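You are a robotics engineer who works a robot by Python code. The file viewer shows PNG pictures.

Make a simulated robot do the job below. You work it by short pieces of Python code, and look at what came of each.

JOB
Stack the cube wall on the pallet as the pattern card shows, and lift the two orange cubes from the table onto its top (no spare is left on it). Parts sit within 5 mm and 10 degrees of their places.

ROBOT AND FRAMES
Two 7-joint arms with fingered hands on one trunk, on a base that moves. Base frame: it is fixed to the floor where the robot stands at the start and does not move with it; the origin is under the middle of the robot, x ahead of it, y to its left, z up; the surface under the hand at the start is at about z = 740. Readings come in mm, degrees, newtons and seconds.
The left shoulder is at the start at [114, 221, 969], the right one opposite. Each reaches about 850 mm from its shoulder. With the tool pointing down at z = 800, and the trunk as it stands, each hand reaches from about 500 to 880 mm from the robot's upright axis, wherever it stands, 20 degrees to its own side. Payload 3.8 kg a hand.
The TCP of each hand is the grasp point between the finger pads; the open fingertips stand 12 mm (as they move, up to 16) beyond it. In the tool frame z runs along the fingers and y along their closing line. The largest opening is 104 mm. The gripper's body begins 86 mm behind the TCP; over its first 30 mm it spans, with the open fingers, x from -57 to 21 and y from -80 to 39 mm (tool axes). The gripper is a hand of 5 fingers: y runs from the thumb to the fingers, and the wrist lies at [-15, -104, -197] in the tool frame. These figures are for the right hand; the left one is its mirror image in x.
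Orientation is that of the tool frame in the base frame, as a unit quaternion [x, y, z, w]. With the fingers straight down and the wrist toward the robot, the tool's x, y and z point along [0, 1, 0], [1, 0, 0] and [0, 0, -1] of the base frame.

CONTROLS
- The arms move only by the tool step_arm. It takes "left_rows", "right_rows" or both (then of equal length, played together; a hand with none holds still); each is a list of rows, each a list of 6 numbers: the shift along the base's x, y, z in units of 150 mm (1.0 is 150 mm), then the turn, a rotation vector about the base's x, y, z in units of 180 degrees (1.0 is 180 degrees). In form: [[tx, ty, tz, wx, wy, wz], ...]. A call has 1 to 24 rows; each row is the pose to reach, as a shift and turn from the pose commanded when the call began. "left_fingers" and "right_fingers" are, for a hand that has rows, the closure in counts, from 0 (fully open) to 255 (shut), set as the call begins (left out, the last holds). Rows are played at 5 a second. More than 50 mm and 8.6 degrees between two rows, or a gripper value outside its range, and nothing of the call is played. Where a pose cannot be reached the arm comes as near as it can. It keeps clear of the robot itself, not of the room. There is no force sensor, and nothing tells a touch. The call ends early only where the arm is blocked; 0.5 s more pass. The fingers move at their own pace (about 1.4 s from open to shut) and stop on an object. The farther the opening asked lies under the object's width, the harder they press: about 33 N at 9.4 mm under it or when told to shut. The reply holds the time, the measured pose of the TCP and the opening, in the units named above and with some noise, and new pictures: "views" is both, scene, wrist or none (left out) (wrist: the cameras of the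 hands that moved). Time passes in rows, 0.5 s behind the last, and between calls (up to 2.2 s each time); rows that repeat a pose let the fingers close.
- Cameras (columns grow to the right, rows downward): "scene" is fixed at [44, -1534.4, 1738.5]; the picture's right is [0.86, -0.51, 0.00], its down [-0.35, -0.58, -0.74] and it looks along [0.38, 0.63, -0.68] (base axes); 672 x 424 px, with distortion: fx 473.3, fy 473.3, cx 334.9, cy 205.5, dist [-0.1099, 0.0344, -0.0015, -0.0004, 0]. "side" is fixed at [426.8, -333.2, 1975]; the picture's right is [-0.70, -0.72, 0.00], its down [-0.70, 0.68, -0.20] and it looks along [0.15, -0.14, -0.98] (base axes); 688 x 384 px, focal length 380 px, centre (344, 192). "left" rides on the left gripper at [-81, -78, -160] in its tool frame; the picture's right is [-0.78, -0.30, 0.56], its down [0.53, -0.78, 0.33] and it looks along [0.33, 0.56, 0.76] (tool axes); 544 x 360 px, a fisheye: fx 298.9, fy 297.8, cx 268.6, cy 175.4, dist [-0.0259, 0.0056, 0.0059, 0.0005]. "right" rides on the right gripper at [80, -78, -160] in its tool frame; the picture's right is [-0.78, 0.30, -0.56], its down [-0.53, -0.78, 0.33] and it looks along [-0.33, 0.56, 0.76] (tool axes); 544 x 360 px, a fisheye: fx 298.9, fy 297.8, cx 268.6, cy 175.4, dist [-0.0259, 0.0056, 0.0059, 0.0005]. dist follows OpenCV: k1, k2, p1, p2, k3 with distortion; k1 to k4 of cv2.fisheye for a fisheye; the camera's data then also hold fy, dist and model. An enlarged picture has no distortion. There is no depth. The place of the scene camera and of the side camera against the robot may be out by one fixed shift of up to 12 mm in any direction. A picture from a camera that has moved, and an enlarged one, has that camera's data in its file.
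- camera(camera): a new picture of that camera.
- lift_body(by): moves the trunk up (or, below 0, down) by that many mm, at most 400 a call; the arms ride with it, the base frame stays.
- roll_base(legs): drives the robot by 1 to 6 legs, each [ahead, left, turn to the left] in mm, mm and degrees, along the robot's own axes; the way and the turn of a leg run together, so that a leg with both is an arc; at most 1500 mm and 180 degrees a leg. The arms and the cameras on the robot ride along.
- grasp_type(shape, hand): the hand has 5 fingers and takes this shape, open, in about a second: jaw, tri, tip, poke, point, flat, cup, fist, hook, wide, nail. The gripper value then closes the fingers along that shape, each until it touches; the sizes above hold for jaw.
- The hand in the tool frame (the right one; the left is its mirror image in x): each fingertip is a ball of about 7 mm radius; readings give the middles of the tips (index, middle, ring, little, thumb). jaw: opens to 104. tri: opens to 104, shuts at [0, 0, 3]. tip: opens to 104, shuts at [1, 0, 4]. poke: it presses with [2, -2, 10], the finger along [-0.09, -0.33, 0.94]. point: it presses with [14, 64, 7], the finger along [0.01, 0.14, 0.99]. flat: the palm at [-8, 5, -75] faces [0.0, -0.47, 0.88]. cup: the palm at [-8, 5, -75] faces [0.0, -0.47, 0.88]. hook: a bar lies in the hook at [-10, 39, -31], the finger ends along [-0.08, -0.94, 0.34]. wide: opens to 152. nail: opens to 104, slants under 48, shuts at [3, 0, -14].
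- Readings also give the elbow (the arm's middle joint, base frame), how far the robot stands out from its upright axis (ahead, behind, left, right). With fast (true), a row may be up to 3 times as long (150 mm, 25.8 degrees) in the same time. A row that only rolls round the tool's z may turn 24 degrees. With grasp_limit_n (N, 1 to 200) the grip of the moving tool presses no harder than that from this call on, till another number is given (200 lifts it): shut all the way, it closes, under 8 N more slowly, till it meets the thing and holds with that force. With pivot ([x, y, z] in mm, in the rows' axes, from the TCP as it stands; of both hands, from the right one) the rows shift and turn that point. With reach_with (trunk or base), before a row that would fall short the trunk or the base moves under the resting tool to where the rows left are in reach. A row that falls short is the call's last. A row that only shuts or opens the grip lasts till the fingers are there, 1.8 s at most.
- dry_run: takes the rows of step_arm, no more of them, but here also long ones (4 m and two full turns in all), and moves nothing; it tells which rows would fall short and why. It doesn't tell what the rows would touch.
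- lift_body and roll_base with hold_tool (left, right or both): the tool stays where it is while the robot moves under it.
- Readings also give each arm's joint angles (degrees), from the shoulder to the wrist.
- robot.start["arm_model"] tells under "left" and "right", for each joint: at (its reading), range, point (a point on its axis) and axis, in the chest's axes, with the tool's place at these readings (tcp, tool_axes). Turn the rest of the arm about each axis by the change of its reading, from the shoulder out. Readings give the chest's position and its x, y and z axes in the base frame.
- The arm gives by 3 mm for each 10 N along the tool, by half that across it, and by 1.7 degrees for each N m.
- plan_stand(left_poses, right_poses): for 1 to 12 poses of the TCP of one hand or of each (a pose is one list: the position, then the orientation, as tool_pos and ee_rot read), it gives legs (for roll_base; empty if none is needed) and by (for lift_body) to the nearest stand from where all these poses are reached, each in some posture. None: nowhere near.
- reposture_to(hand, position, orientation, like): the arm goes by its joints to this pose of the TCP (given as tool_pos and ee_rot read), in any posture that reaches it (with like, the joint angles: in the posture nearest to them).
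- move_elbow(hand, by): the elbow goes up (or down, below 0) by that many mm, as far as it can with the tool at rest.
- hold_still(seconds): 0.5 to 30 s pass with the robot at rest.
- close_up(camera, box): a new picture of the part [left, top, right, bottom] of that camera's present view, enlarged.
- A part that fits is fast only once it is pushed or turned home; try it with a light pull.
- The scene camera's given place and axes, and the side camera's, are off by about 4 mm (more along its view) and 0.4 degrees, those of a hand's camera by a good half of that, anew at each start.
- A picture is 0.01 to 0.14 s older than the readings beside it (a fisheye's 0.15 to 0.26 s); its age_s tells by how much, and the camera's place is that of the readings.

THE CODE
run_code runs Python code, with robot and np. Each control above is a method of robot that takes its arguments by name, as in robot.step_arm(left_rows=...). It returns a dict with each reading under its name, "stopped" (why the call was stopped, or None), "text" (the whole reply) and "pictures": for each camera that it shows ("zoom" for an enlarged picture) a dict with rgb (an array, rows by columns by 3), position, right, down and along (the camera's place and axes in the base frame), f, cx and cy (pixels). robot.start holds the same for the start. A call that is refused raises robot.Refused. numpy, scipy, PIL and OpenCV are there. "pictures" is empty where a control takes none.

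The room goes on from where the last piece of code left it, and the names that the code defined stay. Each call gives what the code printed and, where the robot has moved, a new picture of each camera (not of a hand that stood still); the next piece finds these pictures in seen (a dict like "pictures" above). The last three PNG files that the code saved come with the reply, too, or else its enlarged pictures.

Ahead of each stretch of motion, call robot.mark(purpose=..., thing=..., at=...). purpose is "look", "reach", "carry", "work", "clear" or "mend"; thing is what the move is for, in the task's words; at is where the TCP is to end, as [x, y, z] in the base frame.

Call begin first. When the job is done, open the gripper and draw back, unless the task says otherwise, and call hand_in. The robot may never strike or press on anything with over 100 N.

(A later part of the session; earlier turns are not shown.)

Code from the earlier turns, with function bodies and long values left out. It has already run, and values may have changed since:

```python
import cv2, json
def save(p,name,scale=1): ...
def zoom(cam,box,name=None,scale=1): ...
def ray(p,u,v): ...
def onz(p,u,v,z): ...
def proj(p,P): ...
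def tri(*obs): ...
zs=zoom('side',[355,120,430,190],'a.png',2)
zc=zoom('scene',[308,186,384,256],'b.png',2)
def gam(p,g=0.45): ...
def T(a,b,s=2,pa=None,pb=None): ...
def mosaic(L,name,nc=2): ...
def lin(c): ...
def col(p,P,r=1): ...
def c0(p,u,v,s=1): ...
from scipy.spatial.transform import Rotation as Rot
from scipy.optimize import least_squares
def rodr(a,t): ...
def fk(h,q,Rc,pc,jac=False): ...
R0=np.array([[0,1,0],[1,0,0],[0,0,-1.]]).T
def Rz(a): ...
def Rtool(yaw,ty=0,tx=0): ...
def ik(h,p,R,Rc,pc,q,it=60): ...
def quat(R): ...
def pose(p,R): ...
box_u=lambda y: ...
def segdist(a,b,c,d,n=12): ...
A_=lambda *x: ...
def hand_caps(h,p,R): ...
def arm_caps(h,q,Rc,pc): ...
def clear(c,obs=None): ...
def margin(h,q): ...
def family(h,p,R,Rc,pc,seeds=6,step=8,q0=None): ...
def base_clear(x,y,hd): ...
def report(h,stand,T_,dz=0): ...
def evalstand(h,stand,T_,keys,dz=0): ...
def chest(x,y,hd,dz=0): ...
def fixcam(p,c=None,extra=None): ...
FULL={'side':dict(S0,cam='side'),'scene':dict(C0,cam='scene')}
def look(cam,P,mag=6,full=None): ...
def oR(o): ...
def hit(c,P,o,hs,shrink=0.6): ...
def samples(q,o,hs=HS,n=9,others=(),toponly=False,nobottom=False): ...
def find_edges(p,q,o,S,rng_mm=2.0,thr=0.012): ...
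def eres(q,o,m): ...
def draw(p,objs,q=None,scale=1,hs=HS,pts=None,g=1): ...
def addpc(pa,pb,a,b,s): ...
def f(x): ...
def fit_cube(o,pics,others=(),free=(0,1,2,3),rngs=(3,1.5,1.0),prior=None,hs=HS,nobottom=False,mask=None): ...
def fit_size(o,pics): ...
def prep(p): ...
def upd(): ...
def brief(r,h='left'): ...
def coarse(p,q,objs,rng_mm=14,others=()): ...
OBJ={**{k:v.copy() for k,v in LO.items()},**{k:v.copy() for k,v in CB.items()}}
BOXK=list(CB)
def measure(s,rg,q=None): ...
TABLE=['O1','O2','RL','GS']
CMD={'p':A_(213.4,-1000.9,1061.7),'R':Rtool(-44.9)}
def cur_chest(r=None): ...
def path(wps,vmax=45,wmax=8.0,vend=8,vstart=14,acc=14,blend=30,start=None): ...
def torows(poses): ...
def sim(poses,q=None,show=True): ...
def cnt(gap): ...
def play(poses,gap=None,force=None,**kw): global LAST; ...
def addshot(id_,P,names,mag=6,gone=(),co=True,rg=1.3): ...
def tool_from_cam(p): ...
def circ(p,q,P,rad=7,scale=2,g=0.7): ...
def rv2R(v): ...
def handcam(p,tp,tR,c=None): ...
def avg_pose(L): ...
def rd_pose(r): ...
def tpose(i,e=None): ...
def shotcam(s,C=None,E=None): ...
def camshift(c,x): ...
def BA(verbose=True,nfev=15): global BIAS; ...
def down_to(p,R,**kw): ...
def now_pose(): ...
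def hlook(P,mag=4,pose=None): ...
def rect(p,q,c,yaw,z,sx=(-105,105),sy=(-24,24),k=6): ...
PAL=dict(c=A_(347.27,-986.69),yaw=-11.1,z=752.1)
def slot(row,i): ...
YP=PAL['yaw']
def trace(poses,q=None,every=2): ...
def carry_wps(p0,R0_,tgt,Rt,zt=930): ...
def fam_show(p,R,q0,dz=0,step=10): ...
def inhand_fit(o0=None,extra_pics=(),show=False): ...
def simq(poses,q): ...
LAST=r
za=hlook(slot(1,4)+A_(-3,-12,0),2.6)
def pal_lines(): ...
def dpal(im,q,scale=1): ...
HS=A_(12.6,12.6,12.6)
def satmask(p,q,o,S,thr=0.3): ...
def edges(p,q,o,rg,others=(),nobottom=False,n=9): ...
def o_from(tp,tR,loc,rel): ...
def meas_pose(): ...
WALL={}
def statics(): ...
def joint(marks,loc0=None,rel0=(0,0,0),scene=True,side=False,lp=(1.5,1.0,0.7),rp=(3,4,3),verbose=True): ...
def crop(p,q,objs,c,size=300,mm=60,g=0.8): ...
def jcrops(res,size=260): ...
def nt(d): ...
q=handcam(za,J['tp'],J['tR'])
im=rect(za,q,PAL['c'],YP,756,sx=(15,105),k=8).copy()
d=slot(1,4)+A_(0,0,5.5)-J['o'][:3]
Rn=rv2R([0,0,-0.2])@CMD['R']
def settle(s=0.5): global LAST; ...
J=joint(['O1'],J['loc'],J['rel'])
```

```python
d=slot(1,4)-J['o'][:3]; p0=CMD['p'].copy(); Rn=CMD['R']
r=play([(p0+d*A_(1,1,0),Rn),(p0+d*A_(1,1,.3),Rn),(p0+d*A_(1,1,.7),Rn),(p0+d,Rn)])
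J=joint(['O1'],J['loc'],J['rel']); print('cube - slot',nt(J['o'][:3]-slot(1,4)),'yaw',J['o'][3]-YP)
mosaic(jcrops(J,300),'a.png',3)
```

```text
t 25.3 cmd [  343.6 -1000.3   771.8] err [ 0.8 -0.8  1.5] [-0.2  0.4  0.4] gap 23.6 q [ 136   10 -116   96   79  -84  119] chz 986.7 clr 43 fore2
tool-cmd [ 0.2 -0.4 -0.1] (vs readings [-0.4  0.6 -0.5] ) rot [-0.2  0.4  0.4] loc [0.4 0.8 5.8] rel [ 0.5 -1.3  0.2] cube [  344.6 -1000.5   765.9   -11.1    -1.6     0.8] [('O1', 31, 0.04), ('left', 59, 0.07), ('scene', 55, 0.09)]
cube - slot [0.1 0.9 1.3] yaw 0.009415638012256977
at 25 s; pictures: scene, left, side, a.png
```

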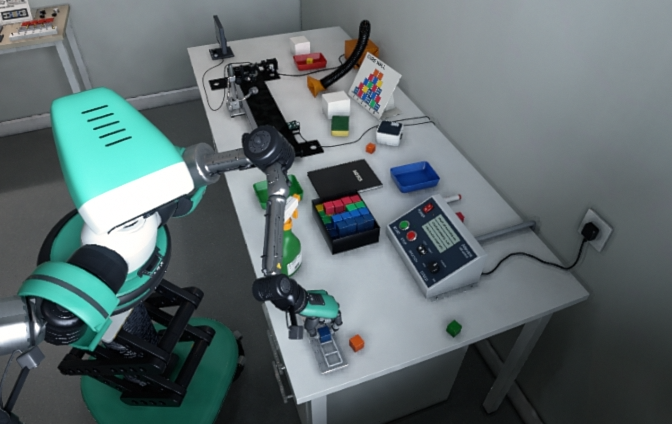

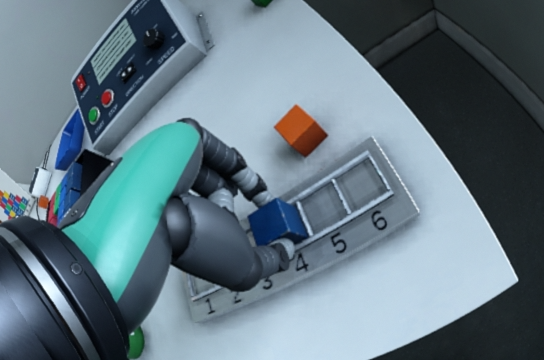

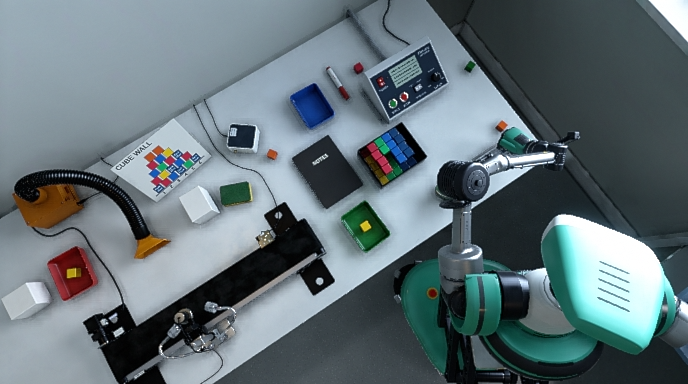

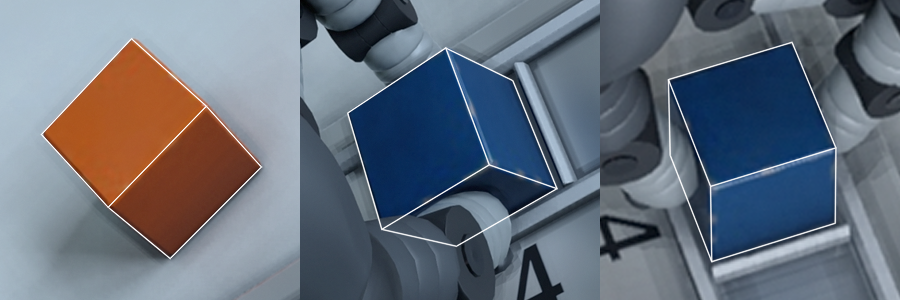

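```python
r=play([(CMD['p']+Rz(YP)@A_(0,-0.5,-1.2),CMD['R'])])
def hold(n): return [(CMD['p'].copy(),CMD['R'].copy())]*n
def fl(p): return [float(round(x,1)) for x in p]
def leave(up=30,gap=35,thing='cube'):
    robot.mark(purpose='clear',thing=thing,at=fl(CMD['p']+A_(0,0,up)))
    return play(hold(2)+path([(CMD['p']+A_(0,0,up),CMD['R'])],vstart=6,acc=8,vend=20),gap=gap)
def wps_to_box(p,R,p0=None):
    p0=CMD['p'] if p0 is None else p0
    return [(A_(p0[0]+8,p0[1]+3,max(p0[2]+25,880)),Rz(-4)@CMD['R'],50),(A_(505,-900,935),Rtool(-68),90),(A_(p[0],p[1],915),R,60),(p+A_(0,0,20),R,10),(p,R)]
r=leave(thing='dark blue cube')
del OBJ['D5']; BOXK.remove('D5')
o=OBJ['R4']; Rg=Rtool(o[3]-90); hv=o[:3]+A_(0,0,30)
robot.mark(purpose='reach',thing='red cube in the box',at=fl(o[:3]+A_(0,0,6)))
ps=path(wps_to_box(hv,Rg),vend=4,acc=10); sim(ps); r=play(ps)
def fit_fixed(o,others=(),cams=('side','scene'),free=(0,1,2,3),prior=(3,3,1.5,6,3,3),rngs=(2.5,1.5,1.0,0.7),nobottom=True,pics=None):
    o=np.array(o,float); pics=pics or [look(c,o[:3]) for c in cams]; Q=[p.get('q') or fixcam(p) for p in pics]; o0=o.copy(); free=list(free)
    for rg in rngs:
        ms=[edges(p,q,o,rg,others,nobottom) for p,q in zip(pics,Q)]
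        def f(x):
            oo=o.copy(); oo[free]=x
            return np.r_[np.concatenate([eres(q,oo,m) for q,m in zip(Q,ms)])/max(0.25,rg/5),2*(x-o0[free])/np.array(prior)[free]]
        o[free]=least_squares(f,o[free],loss='cauchy').x
    return o,[(len(m[0]),round(float(np.median(np.abs(eres(q,o,m)))),2) if len(m[0]) else None) for q,m in zip(Q,ms)],[crop(p,q,[o],o[:3],260) for p,q in zip(pics,Q)]
w,info,cr=fit_fixed(np.r_[slot(1,4),YP]); WALL['1.4']=w; print('placed',nt(w[:3]-slot(1,4)),w[3]-YP,info)
J=joint(['R4','B4'])
mosaic(cr+jcrops(J),'a.png',4)
```

```text
t 25.7 cmd [  343.6 -1000.8   770.6] err [ 1.  -0.6  2.2] [-0.2  0.4  0.4] gap 23.6 q [ 136   10 -116   96   79  -84  119] chz 986.7 clr 43 fore2
t 27.9 cmd [  343.6 -1000.8   800.6] err [ 0.6 -1.5  0.7] [-0.2  0.4  0.4] gap 37.5 q [ 138   10 -113   96   81  -86  117] chz 986.7 clr 59 fore2
sim rows 19 end q [ 137.   95. -107.  105.  117.  -74.  -48.] elb [ 386. -308.  966.] clr 68 fore2 head row 0 margin 24 j0 row 5
t 32.3 cmd [ 561.  -655.2  822.5] err [ 0.4 -1.3  1. ] [0.3 0.2 0.3] gap 37.4 q [ 131   95 -100  105  118  -74  -48] chz 984.3 clr 105 palm
placed [0.5 0.6 1. ] 0.3895797733381148 [(15, 0.1), (53, 0.11)]
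tool-cmd [ 0.  -1.   0.9] (vs readings [-0.2  0.2  0.1] ) rot [0.3 0.2 0.3] [('R4', 32, 0.19), ('B4', 35, 0.05)]
at 32 s; pictures: scene, left, side, a.png
```

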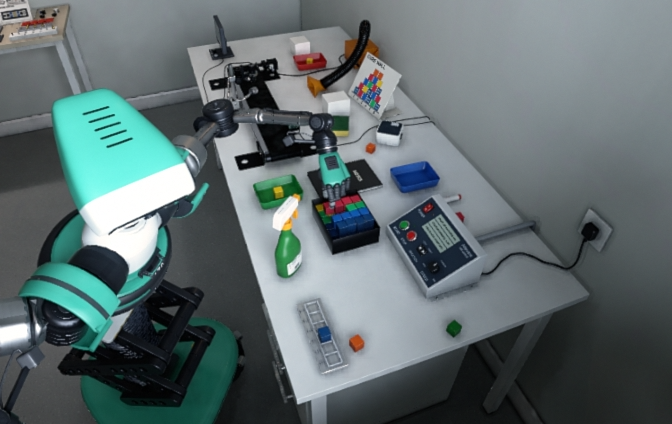

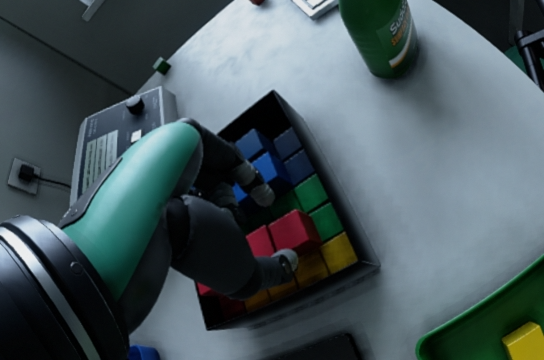

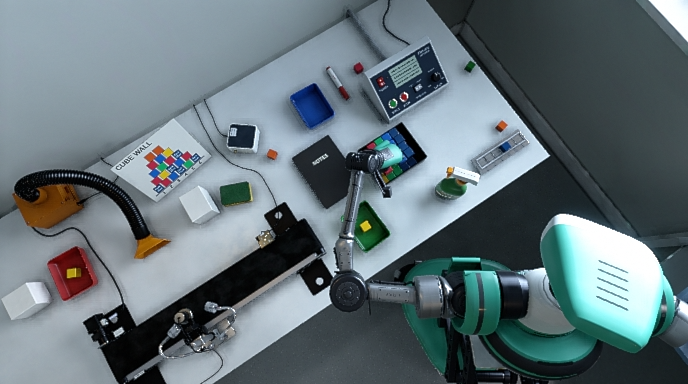

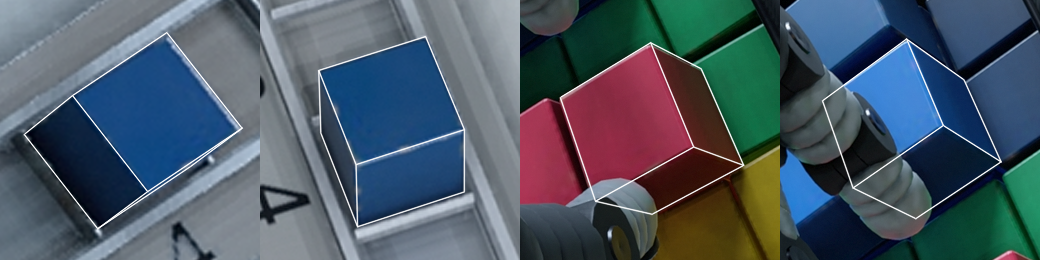

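```python
PAL['z']=752.9; GZ=7.0
def slot(row,i):
    t=Rz(PAL['yaw'])@A_(0,-1,0); s=(i-3.5+0.5*(row-1))*30
    return A_(*PAL['c'],PAL['z']+12.5+25.05*(row-1))+s*t
def vpath(p,R,steps):
    """straight to (p,R) in the given shares; the sideways part is done first"""
    p0,R0_=CMD['p'].copy(),CMD['R'].copy(); c=np.cumsum(steps)/np.sum(steps); rv=Rot.from_matrix(R@R0_.T).as_rotvec(); n=len(steps)
    return [(p0+(p-p0)*A_(min(1,(i+1)/min(2,n)),min(1,(i+1)/min(2,n)),t),Rot.from_rotvec(rv*min(1,(i+1)/min(2,n))).as_matrix()@R0_) for i,t in enumerate(c)]
def tail(wps,tl=(8,4,2),**kw):
    """path whose last stretch, straight down, eases out"""
    p,R=wps[-1][:2]; L=sum(tl); ps=path(wps[:-1]+[(p+A_(0,0,L),R)],**{**dict(vend=14,acc=12),**kw})
    return ps+[(p+A_(0,0,L-c),R) for c in np.cumsum(tl)]
def grasp(k,off,yaw=None,force=10):
    o=OBJ[k]; R=Rtool(o[3]-90 if yaw is None else yaw); p=o[:3]+A_(0,0,GZ)-off
    play(vpath(p,R,[5,8,6,3]),gap=31 if CMD.get('gap',0)!=31 else None); CMD['gap']=31
    r=play(hold(1),gap=0,force=force); CMD['gap']=0
    if not 21.5<r['left_finger_gap']<27: raise RuntimeError('odd gap')
    del OBJ[k]
    if k in BOXK: BOXK.remove(k)
    if k in TABLE: TABLE.remove(k)
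def go(ps,minclr=12,**kw):
    q=np.array(LAST['left_joint angles']); Rc,pc=cur_chest(); worst=(1e9,); wm=1e9
    for i,(p,R) in enumerate(ps):
        q,n=ik('left',p,R,Rc,pc,q); worst=min(worst,clear(arm_caps('left',q,Rc,pc)[0])+(i,)); wm=min(wm,margin('left',q)[0])
        if n>1: raise RuntimeError('out of reach at row %d'%i)
    print('go',len(ps),'rows, clr %.0f %s %s row %d'%worst,'margin %.0f'%wm)
    if worst[0]<minclr: raise RuntimeError('too close')
    return play(ps,**kw)
LOC=A_(0.2,0.6,7)
def carry_from_box(row,i,name,hover=11):
    s=slot(row,i); R=Rtool(YP); t=s+A_(0,0,hover)-R@LOC; p0=CMD['p'].copy(); Rb=CMD['R'].copy()
    robot.mark(purpose='carry',thing=name,at=fl(s-R@LOC))
    zt=max(880,t[2]+45)
    return go(tail([(p0+A_(0,0,40),Rb,10),(A_(p0[0],p0[1]-10,910),Rb,60),(A_(505,-900,max(935,zt+25)),Rtool(-68),90),(A_(t[0]+6,t[1]+2,zt),Rz(-4)@R,45),(t+A_(0,0,26),R,6),(t,R)],vstart=8))
def check_hover(row,i,marks=('O1',),prev=None):
    J=joint(list(marks),LOC if prev is None else prev['loc'],(0,0,0) if prev is None else prev['rel'],lp=(1.5,1.0,1.2))
    print('  cube - slot',nt(J['o'][:3]-slot(row,i)),'yaw %.1f'%(J['o'][3]-YP)); return J
grasp('R4',A_(0,-0.8,0.6))
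carry_from_box(1,2,'red cube to pallet place 2')
J=check_hover(1,2,('O1','1.4'))
mosaic(jcrops(J),'a.png',4)
```

```text
t 33.5 cmd [ 561.  -654.4  798.9] err [-0.6  1.4  2.1] [0.2 0.1 0.3] gap 31.1 q [ 129   96 -101  105  117  -71  -50] chz 984.3 clr 113 palm
t 34.9 cmd [ 561.  -654.4  798.9] err [-0.4  1.3  1.8] [0.2 0.1 0.3] gap 23.3 q [ 129   96 -101  105  117  -71  -50] chz 984.3 clr 113 palm
go 22 rows, clr 28 fore head row 21 margin 21
t 39.8 cmd [ 355.3 -942.6  783.4] err [ 1.1  0.1 -0.9] [-0.1  0.1  0.1] gap 23.3 q [ 139   21 -114  110   77  -87  121] chz 984.2 clr 38 fore
tool-cmd [ 1.1 -0.3  0.1] (vs readings [-0.2 -0.2  0.1] ) rot [0.  0.1 0.1] loc [ 0.8 -1.4  7.2] rel [-1.3 -1.1  1.9] cube [ 355.2 -941.9  776.3  -12.9   -1.1   -1.3] [('O1', 45, 0.06), ('1.4', 18, 0.16), ('left', 55, 0.12), ('scene', 55, 0.13)]
  cube - slot [-0.9  0.5 10.9] yaw -1.8
at 40 s; pictures: scene, left, side, a.png
```

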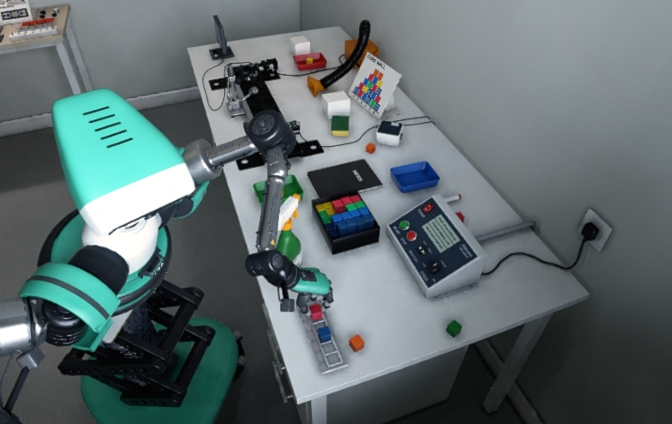

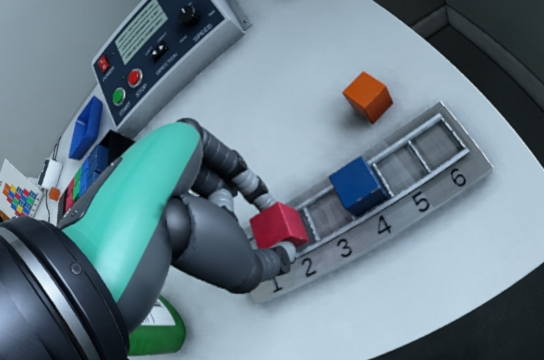

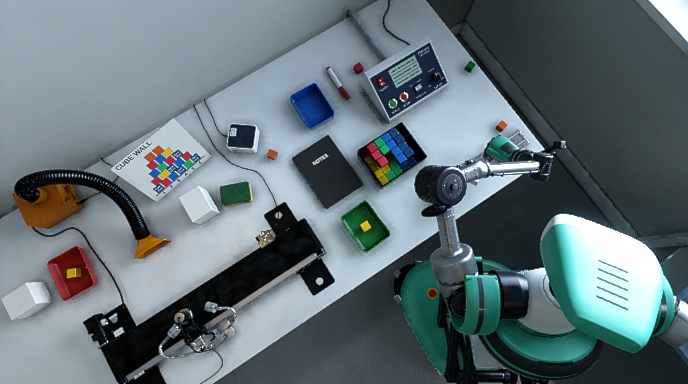

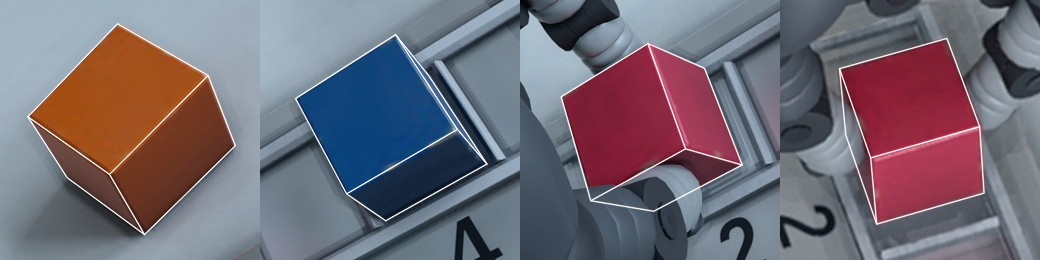

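```python
def set_down(J,row,i,press=0.6,steps=(2,3.5,3,1.7,0.8),dxy=(0,0),level=False):
    s=slot(row,i)+Rz(YP)@A_(dxy[0],dxy[1],0); o=J['o']; dR=rv2R([0,0,YP-o[3]])
    if level: dR=Rz(YP)@oR(o).T
    Rn=dR@CMD['R']; arm=J['tR']@J['loc']
    p=CMD['p']+(s-o[:3])+(arm-dR@arm)-A_(0,0,press)
    return play(vpath(p,Rn,steps))
set_down(J,1,2); J=check_hover(1,2,('O1','1.4'),J)
mosaic(jcrops(J),'a.png',4)
```

```text
t 41.2 cmd [ 356.1 -943.2  771.9] err [-0.1  0.   0.9] [0.  0.2 0.1] gap 23.3 q [ 138   20 -116  109   77  -86  124] chz 986.4 clr 33 fore
tool-cmd [1.  0.  0.5] (vs readings [ 0.8 -0.2  0. ] ) rot [0.  0.2 0.2] loc [ 0.7 -1.4  7.1] rel [-1.3 -0.2  2.2] cube [ 355.8 -942.3  765.4  -11.4   -0.1   -1.1] [('O1', 44, 0.07), ('1.4', 32, 0.13), ('left', 49, 0.1), ('scene', 58, 0.09)]
  cube - slot [-0.2  0.2 -0. ] yaw -0.3
at 41 s; pictures: scene, left, side, a.png
```

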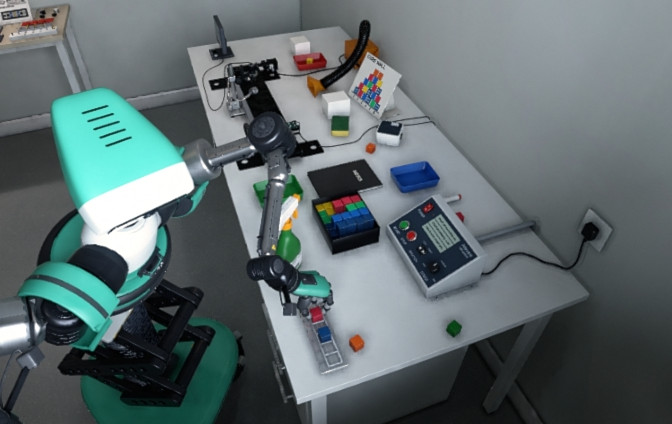

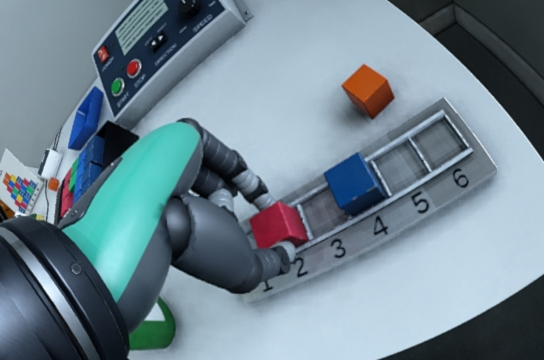

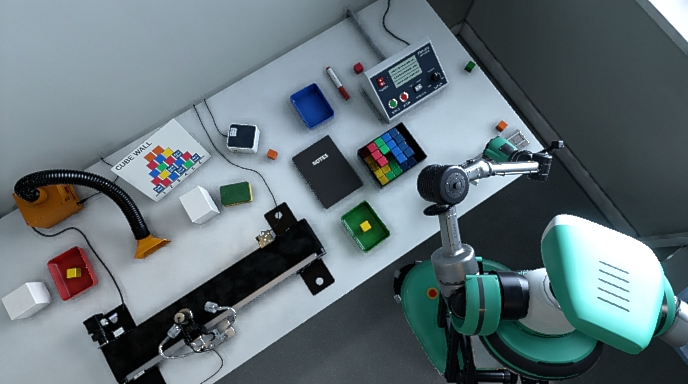

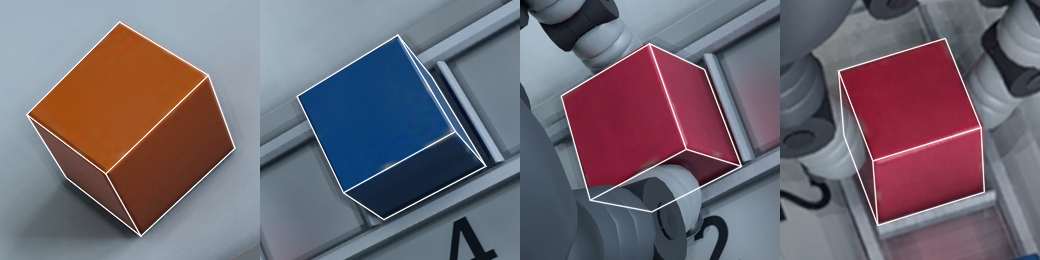

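```python
RIM={}
for n,a,b in [('A',(308,330),(793,39)),('B',(791,19),(1085,497)),('C',(1072,399),(512,654)),('D',(584,718),(260,168))]:
    RIM[n],e=tri((fixcam(dict(zs,cam='side')),a[0]/2-.25,a[1]/2-.25),(fixcam(dict(zc,cam='scene')),b[0]/2-.25,b[1]/2-.25)); print(n,RIM[n],round(e[0],2))
YBOX=-10.2; Vb=Rz(YBOX)@A_(-1,0,0); Ub=Rz(YBOX)@A_(0,-1,0)
uv_=lambda P:A_((P[:3]-RIM['A'])@Ub,(P[:3]-RIM['A'])@Vb)
print({k:uv_(v).round(1).tolist() for k,v in {**RIM,**{k:OBJ[k] for k in BOXK}}.items()})
r=leave(thing='red cube',gap=33)
o=OBJ['B1']; Rg=Rtool(YBOX-90); hv=o[:3]-Vb*(12.6+7.5)+Ub*0.7+A_(0,0,12.6+4+3.5+10)
robot.mark(purpose='reach',thing='back edge of the blue column in the box',at=fl(hv-A_(0,0,10)))
go(tail(wps_to_box(hv,Rg)),gap=1); CMD['gap']=1; print(LAST['left_fingertips'])
w,info,cr=fit_fixed(np.r_[slot(1,2),YP]); WALL['1.2']=w; print('placed',nt(w[:3]-slot(1,2)),w[3]-YP,info)
J=joint(['B2','B3','D2','D3'])
tw=J['tp']+np.array(LAST['left_fingertips'])[[0,4]]@J['tR'].T; print(tw,[uv_(x) for x in tw])
za=look('left',CMD['p']-A_(0,0,12),4); zb=look('scene',CMD['p'])
mosaic([circ(za,handcam(za,J['tp'],J['tR']),tw,scale=1),circ(zb,fixcam(zb),tw,scale=2)[150:694,400:944]],'a.png',2)
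```

```text
A [ 670.2 -633.2  800.3] 0.11
B [ 639.  -804.4  801.1] 0.18
C [ 500.2 -778.8  800.6] 0.51
D [ 531.6 -607.9  800.9] 0.27
{'A': [0.0, 0.0], 'B': [174.0, 0.4], 'C': [173.4, 141.5], 'D': [-0.3, 140.9], 'R1': [42.8, 19.8], 'R2': [40.2, 47.9], 'R3': [43.3, 75.8], 'G1': [71.7, 18.2], 'G2': [72.0, 46.2], 'B1': [99.5, 17.8], 'B2': [99.2, 45.8], 'B3': [99.3, 73.1], 'B4': [99.1, 100.6], 'D1': [128.9, 16.7], 'D2': [131.2, 44.0], 'D3': [127.5, 70.8], 'D4': [130.0, 97.9]}
t 43.5 cmd [ 356.1 -943.2  801.9] err [ 0.8 -0.6  0.5] [0.  0.2 0.1] gap 35.4 q [ 140   21 -113  109   79  -89  121] chz 986.3 clr 52 fore
go 20 rows, clr 61 fore head row 0 margin 23
t 48.0 cmd [ 654.7 -732.2  822.5] err [-0.5  0.8  1.3] [ 0.1 -0.1  0.2] gap 0.0 q [123  71 -98  75 122 -72 -56] chz 990.3 clr 151 cam
[[-2.8, 3.0, 4.0], [8.3, -1.7, -58.8], [25.1, -4.6, -65.9], [37.5, -4.5, -70.3], [2.2, -5.7, 2.6]]
placed [-0.7  0.3  0.2] 0.935391984288426 [(18, 0.04), (56, 0.16)]
tool-cmd [-0.4  0.9  1. ] (vs readings [-0.5 -0.1  0.3] ) rot [ 0.1 -0.1  0.3] [('B2', 32, 0.08), ('B3', 27, 0.19), ('D2', 35, 0.13), ('D3', 25, 0.12)]
[[ 651.  -733.9  819.6]
 [ 657.4 -726.2  821. ]] [array([102.5,   1.1]), array([93.8, -3.9])]
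at 48 s; pictures: scene, left, side, a.png
```

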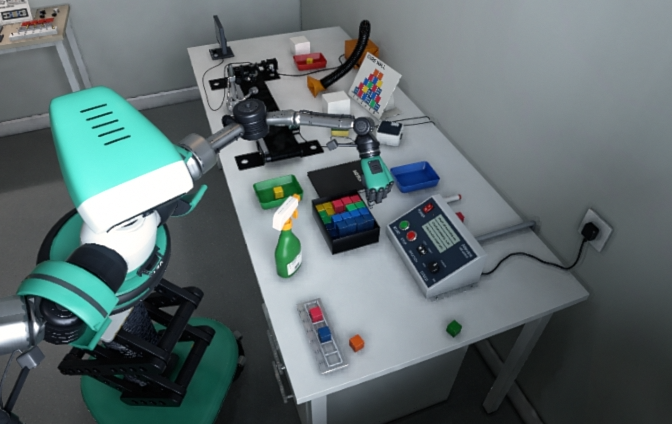

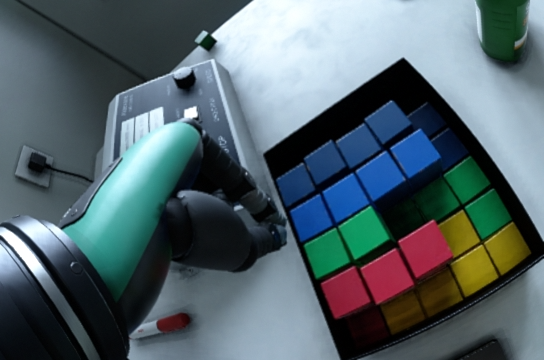

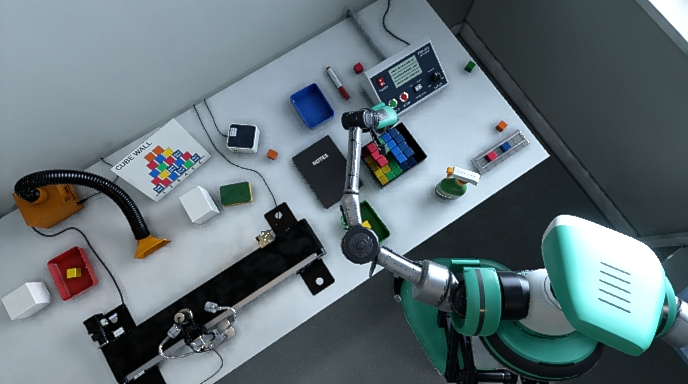

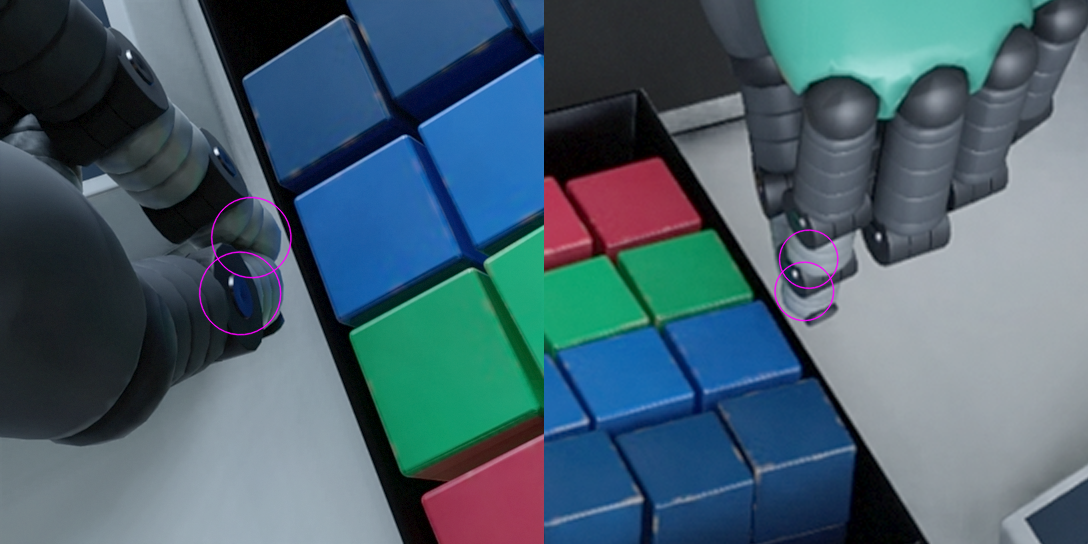

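```python
Rp=Rtool(YBOX-90,tx=-4)
off=J['tp']-CMD['p']
def cnt(gap): return int(np.clip(round(245-gap/0.463),0,255)) if 0<gap<45 else (255 if gap<=0 else int(np.clip(round(255*(1-gap/104)),0,255)))
print(cnt(31),cnt(35),cnt(1.5))
r=play(vpath(CMD['p']+A_(0,0,-5),Rp,[1,1,1,0.5]),gap=1.5); CMD['gap']=1.5; print(r['left_fingertips'])
J=joint(['B2','B3','D2','D3'])
tw=J['tp']+np.array(LAST['left_fingertips'])[[0,4]]@J['tR'].T; print(tw,[uv_(x) for x in tw])
za=look('left',CMD['p']-A_(0,0,12),4); zb=look('scene',CMD['p'])
mosaic([circ(za,handcam(za,J['tp'],J['tR']),tw,scale=1),circ(zb,fixcam(zb),tw,scale=2)[150:694,400:944]],'a.png',2)
```

```text
178 169 242
t 49.2 cmd [ 654.7 -732.2  817.5] err [ 0.  -0.2 -0.3] [ 0.4 -0.   0.2] gap 5.2 q [121  73 -97  75 126 -69 -58] chz 990.3 clr 155 cam
[[-0.8, 9.8, 4.8], [9.8, -4.4, -46.2], [24.7, -7.4, -55.6], [35.4, -8.7, -61.6], [-0.5, -9.6, 2.9]]
tool-cmd [-1.  -1.2  0.1] (vs readings [-1.2 -0.1  0.7] ) rot [ 0.4 -0.   0.3] [('B2', 31, 0.15), ('B3', 28, 0.13), ('D2', 39, 0.14), ('D3', 28, 0.1)]
[[ 651.2 -743.2  813.5]
 [ 654.8 -724.   814.2]] [array([111.6,  -0.8]), array([92.2, -1. ])]
at 49 s; pictures: scene, left, side, a.png
```

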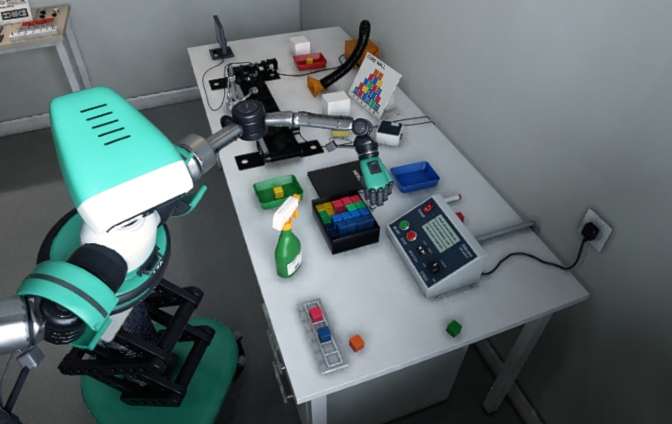

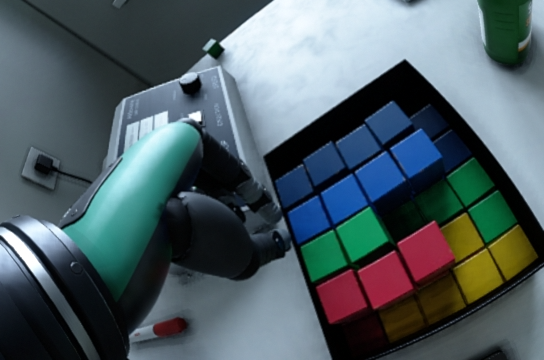

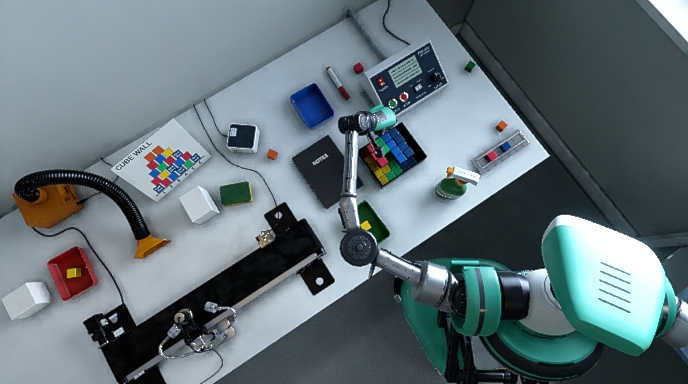

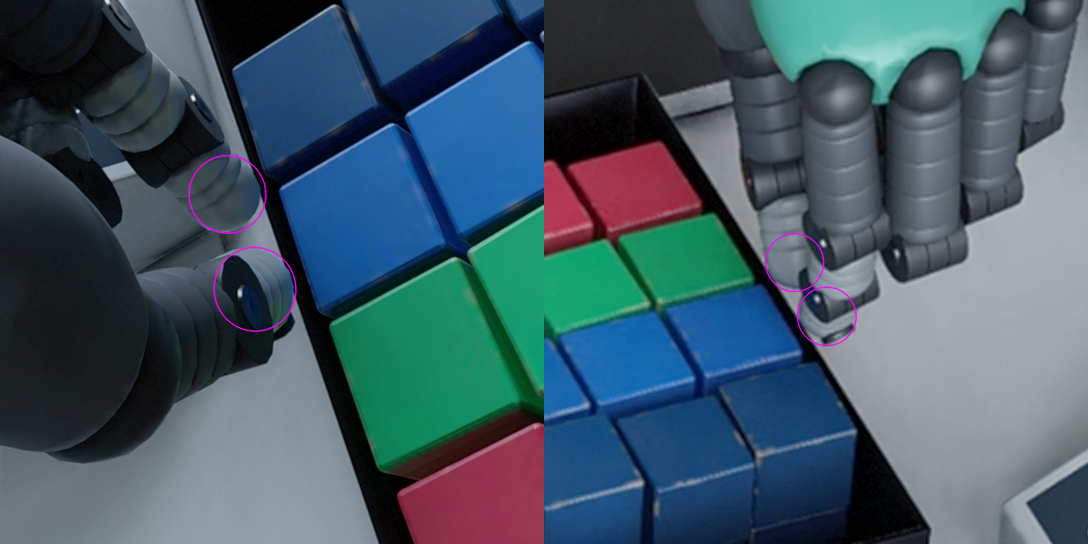

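```python
def cnt(gap): return int(np.clip(round(255*(1-gap/104)),0,255))
robot.mark(purpose='work',thing='slide the blue column forward in the box',at=fl(CMD['p']+Vb*32-A_(0,0,5)))
p=CMD['p']-Ub*1.2-Vb*1.0+A_(0,0,-4.2)
r=play(vpath(p,CMD['R'],[1,1,1,0.5]),gap=2.0); CMD['gap']=2; print(r['left_fingertips'])
def tipcheck(marks):
    J=joint(marks)
    tw=J['tp']+np.array(LAST['left_fingertips'])[[0,4]]@J['tR'].T; print('tips z',tw[:,2],'uv',[uv_(x) for x in tw])
    za=look('left',CMD['p']-A_(0,0,12),4); zb=look('scene',CMD['p'])
    mosaic([circ(za,handcam(za,J['tp'],J['tR']),tw,scale=.8),circ(zb,fixcam(zb),tw,scale=2)[205:640,455:890]],'a.png',2); return J,tw
J,tw=tipcheck(['B2','B3','D2','D3'])
```

```text
t 50.5 cmd [ 655.9 -731.2  813.3] err [ 0.5  0.8 -1. ] [ 0.4 -0.   0.2] gap 4.2 q [120  73 -97  74 126 -69 -59] chz 990.3 clr 157 cam
[[-2.3, 4.4, 2.8], [8.2, -2.8, -55.0], [25.6, -6.5, -61.5], [35.9, -8.2, -68.3], [-0.1, -6.3, 2.7]]
tool-cmd [-0.3 -0.4 -1.3] (vs readings [-1.4 -0.6  0.2] ) rot [ 0.4 -0.1  0.2] [('B2', 38, 0.07), ('B3', 37, 0.11), ('D2', 37, 0.16), ('D3', 28, 0.2)]
tips z [809.5 808.9] uv [array([104.1,  -0.8]), array([93.4, -3. ])]
at 51 s; pictures: scene, left, side, a.png
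```

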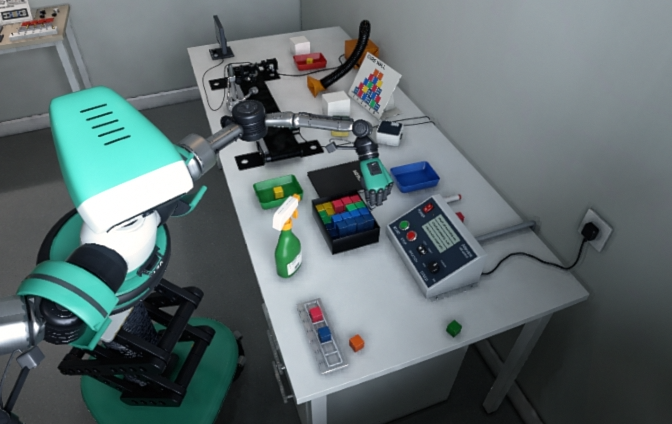

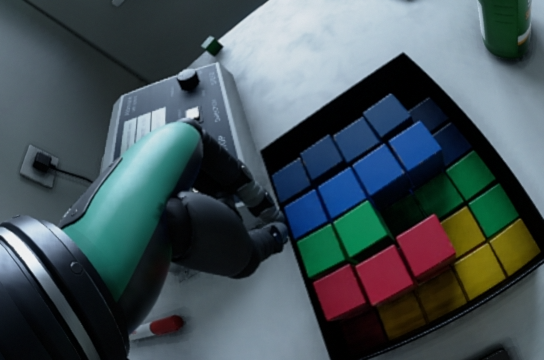

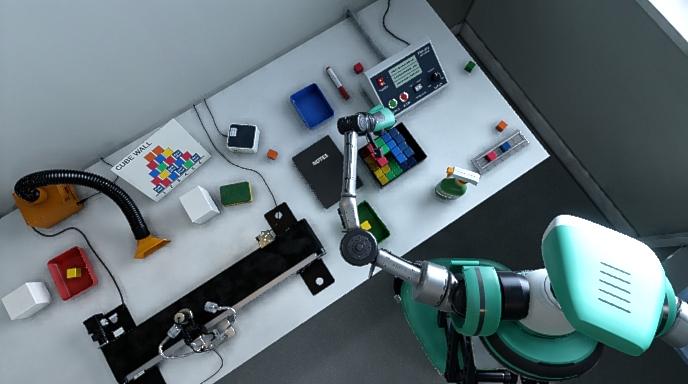

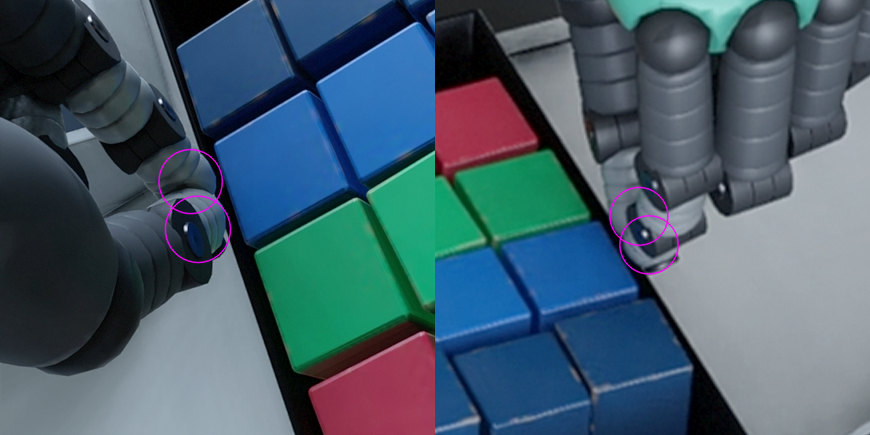

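```python
p0=CMD['p'].copy(); Rn=Rz(8)@CMD['R']
ps=[(p0+Ub*0.6+Vb*1.5,Rz(4)@CMD['R']),(p0+Ub*0.8+Vb*4,Rn),(p0+Ub*0.8+Vb*7,Rn),(p0+Ub*0.8+Vb*10,Rn),(p0+Ub*0.8+Vb*13-A_(0,0,.5),Rn)]
r=play(ps); print(r['left_fingertips'])
J,tw=tipcheck(['R2','R3','D2','D3','G2'])
za=hlook(OBJ['B2'][:3],2.8,(J['tp'],J['tR'])); zb=look('scene',OBJ['B2'][:3])
mosaic([draw(za,[OBJ[k] for k in ['B1','B2','B3','B4']],za['q'],g=.8),zb],'a.png')
```

```text
t 52.1 cmd [ 642.9 -729.7  812.8] err [ 1.2 -0.1  1. ] [0.1 0.3 0.1] gap 0.2 q [121  78 -97  84 121 -63 -48] chz 990.3 clr 132 cam
[[-1.0, 8.6, 5.5], [8.0, -4.4, -46.1], [24.9, -7.0, -55.6], [35.9, -7.5, -61.8], [-0.8, -8.0, 3.3]]
tool-cmd [ 0.1 -0.2 -0.1] (vs readings [-0.8  0.1 -0.5] ) rot [0.2 0.2 0.1] [('R2', 24, 0.26), ('R3', 28, 0.14), ('D2', 30, 0.12), ('D3', 36, 0.07), ('G2', 38, 0.25)]
tips z [807.8 808.9] uv [array([109.1,   9.3]), array([92.5, 11.5])]
at 52 s; pictures: scene, left, side, a.png
```

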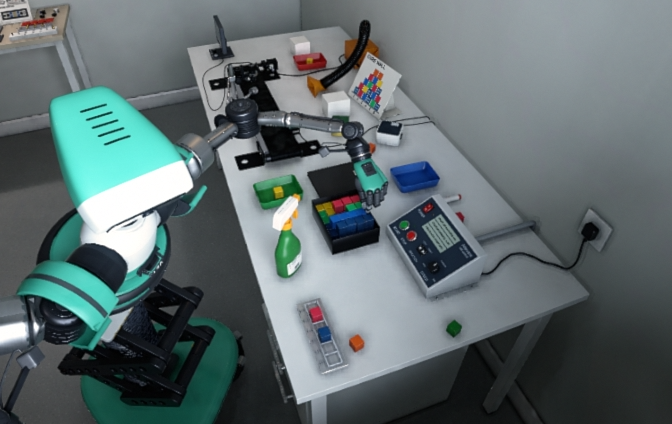

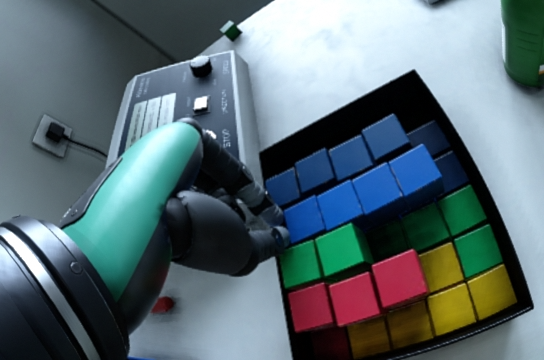

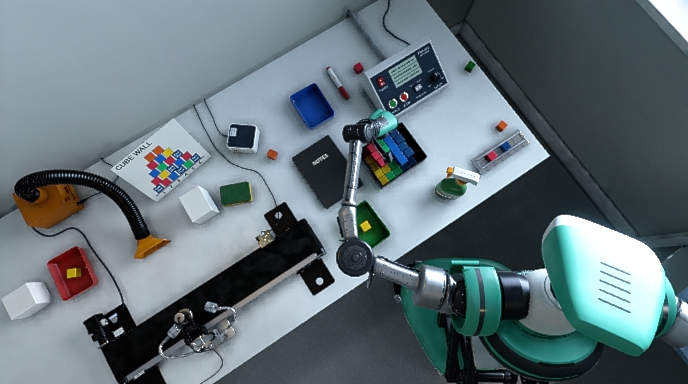

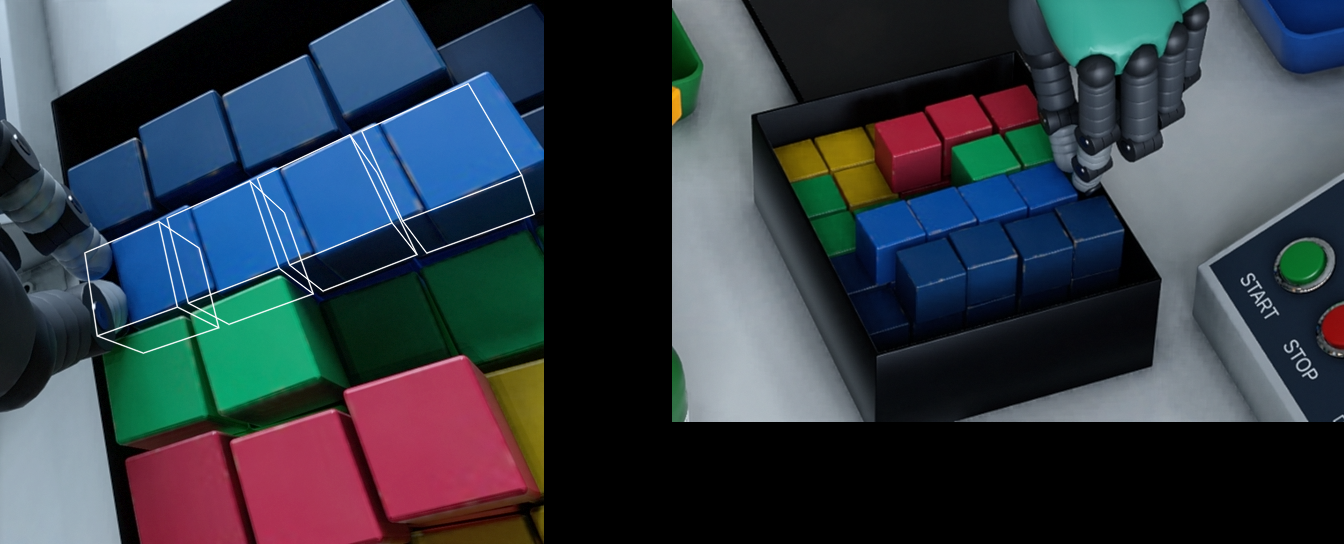

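```python
p0=CMD['p'].copy(); Rn=Rtool(YBOX-90,tx=-4)
ps=[(p0+Vb*3,Rz(4)@Rn)]+[(p0+Vb*d,Rn) for d in (7,11,15,17.5)]
play(ps)
for k,v in zip(['B1','B2','B3','B4'],(46.7,71.8,96.9,122)):
    OBJ[k][:3]+=Vb*(v-uv_(OBJ[k])[1]); OBJ[k][3]=YBOX
o=OBJ['B4']; Rg=Rtool(YBOX-90); hv=o[:3]+A_(0,0,29)
robot.mark(purpose='reach',thing='blue cube in the box',at=fl(o[:3]+A_(0,0,GZ)))
p0=CMD['p'].copy()
play(path([(p0-Vb*1.5+A_(0,0,12),Rn)],vstart=6,acc=4,vend=10))
go(path([(hv+A_(0,0,8)-Vb*20,Rg,20),(hv,Rg)],vend=4,acc=10),gap=31); CMD['gap']=31
def refit(keys,J=None,cams=('scene',),rngs=(3,2,1.2,0.8)):
    cr=[]
    for k in keys:
        o=OBJ[k]; pics=[look(c,o[:3]) for c in cams]
        if J is not None: pics.append(hlook(o[:3],4.5,(J['tp'],J['tR'])))
        oth=[v for j,v in OBJ.items() if j!=k and np.linalg.norm(v[:3]-o[:3])<70]
        OBJ[k],info,c=fit_fixed(o,oth,free=(0,1,3),pics=pics,rngs=rngs); cr+=c; print(k,uv_(OBJ[k]),'yaw %.1f'%(OBJ[k][3]-YBOX),'moved',OBJ[k][:2]-o[:2],info)
    return cr
J=joint(['R3','G2','D4'])
cr=refit(['B4','B3'],J); cr+=refit(['B2','B1','D1','G1'],None,('scene',))
mosaic(cr,'a.png',4)
```

```text
t 53.7 cmd [ 625.7 -726.6  812.8] err [-0.1 -1.5  0.4] [0.2 0.2 0.1] gap 4.8 q [119  78 -95  84 124 -67 -54] chz 990.2 clr 134 cam
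t 54.7 cmd [ 627.2 -726.9  824.8] err [1.4 0.4 0.1] [0.2 0.2 0.1] gap 4.0 q [120  77 -94  84 124 -69 -54] chz 990.3 clr 138 cam
go 6 rows, clr 70 palm head row 5 margin 34
t 56.2 cmd [ 532.6 -709.1  821.5] err [-1.9  1.6 -1.4] [-0.  -0.1  0.4] gap 31.7 q [120  90 -92 110 114 -66 -38] chz 990.3 clr 70 palm
tool-cmd [ 0.2 -0.2 -0.5] (vs readings [ 1.  -1.2  1.5] ) rot [ 0.1 -0.2  0.3] [('R3', 34, 0.09), ('G2', 26, 0.09), ('D4', 12, 0.12)]
B4 [ 99.6 123.8] yaw 1.8 moved [-1.8 -0.2] [(35, 0.14), (38, 0.13)]
B3 [99.2 97.9] yaw 0.1 moved [-1.   0.2] [(21, 0.1), (18, 0.12)]
B2 [100.5  71.9] yaw 1.5 moved [-0.3 -1.3] [(33, 0.13)]
B1 [100.4  46.7] yaw 1.4 moved [-0.1 -0.8] [(28, 0.15)]
D1 [128.7  16.7] yaw -4.0 moved [0.1 0.3] [(49, 0.19)]
G1 [71.9 18.3] yaw -1.2 moved [-0.1 -0.2] [(41, 0.08)]
at 56 s; pictures: scene, left, side, a.png
```

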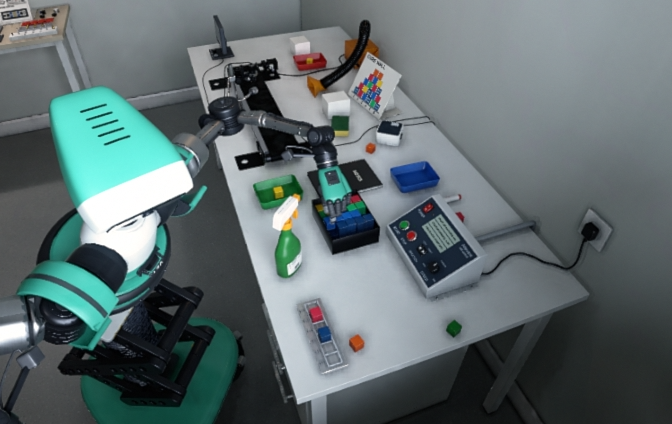

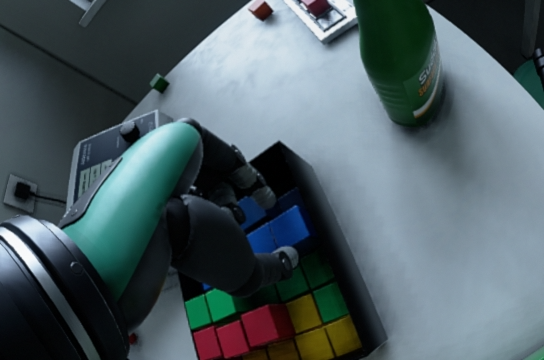

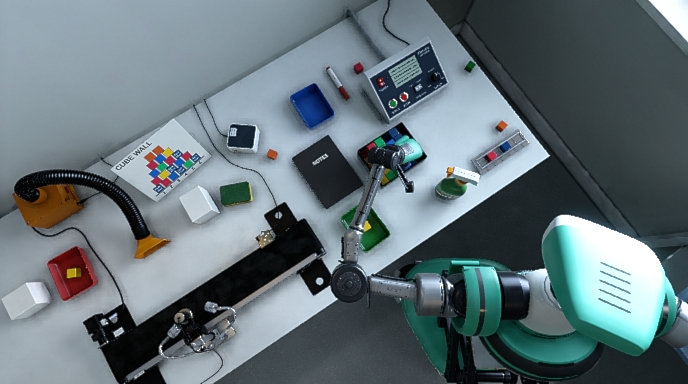

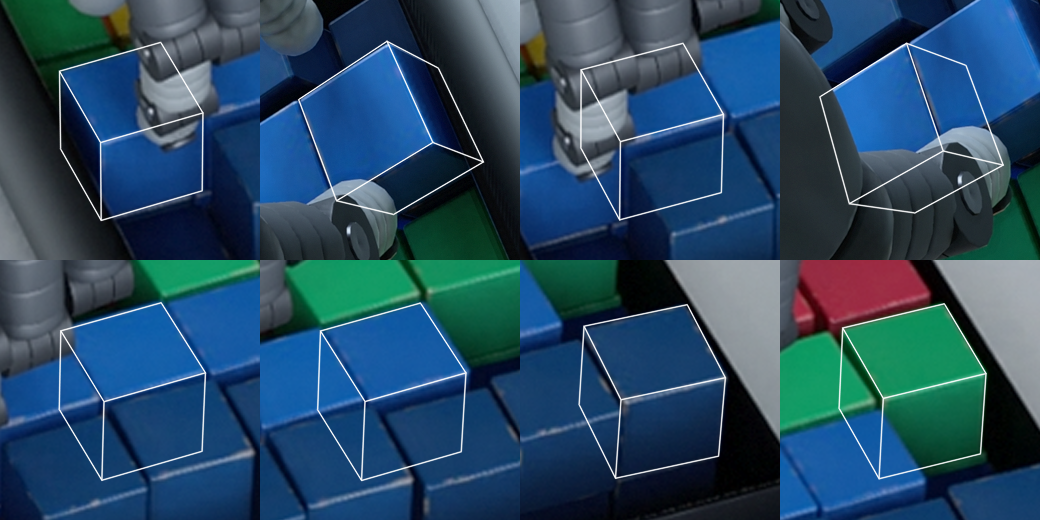

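```python
def held_now():
    global LOC
    J=joint([],A_(0.2,0,GZ),scene=False,lp=(2,1.5,0.8),verbose=False); LOC=J['loc'].copy(); print('  in hand',J['loc'],J['rel'],J['info']); return J
grasp('B4',A_(-0.3,0.2,0.3)); held_now()
carry_from_box(1,3,'blue cube to pallet place 3')
J=check_hover(1,3,('O1','1.4'))
mosaic(jcrops(J),'a.png',4)
```

```text
t 57.3 cmd [ 531.  -709.5  799.2] err [-0.9 -0.5  0. ] [0.2 0.1 0.2] gap 31.7 q [118  91 -93 111 113 -63 -37] chz 990.3 clr 75 cam
t 58.7 cmd [ 531.  -709.5  799.2] err [-0.8 -0.5  0.2] [0.1 0.1 0.2] gap 24.1 q [118  91 -93 111 113 -63 -37] chz 990.3 clr 75 cam
  in hand [ 0.9 -0.   6.5] [2.5 2.3 0.1] [('left', 48, 0.07)]
go 21 rows, clr 13 fore2 head row 20 margin 17
t 63.2 cmd [ 350.  -972.9  782.9] err [ 0.1  1.8 -0.6] [0.1 0.1 0.1] gap 23.9 q [ 126   19 -104  103   68  -95  117] chz 988.9 clr 13 fore2
tool-cmd [ 0.4  0.3 -0.9] (vs readings [ 0.7 -0.2  0.2] ) rot [0.  0.1 0.1] loc [ 0.5 -0.4  6.3] rel [ 0.7 -0.5  2.3] cube [ 350.1 -972.   775.8  -13.3   -0.5    0.8] [('O1', 44, 0.11), ('1.4', 46, 0.3), ('left', 44, 0.13), ('scene', 50, 0.19)]
  cube - slot [-0.  -0.1 10.4] yaw -2.2
at 63 s; pictures: scene, left, side, a.png
```

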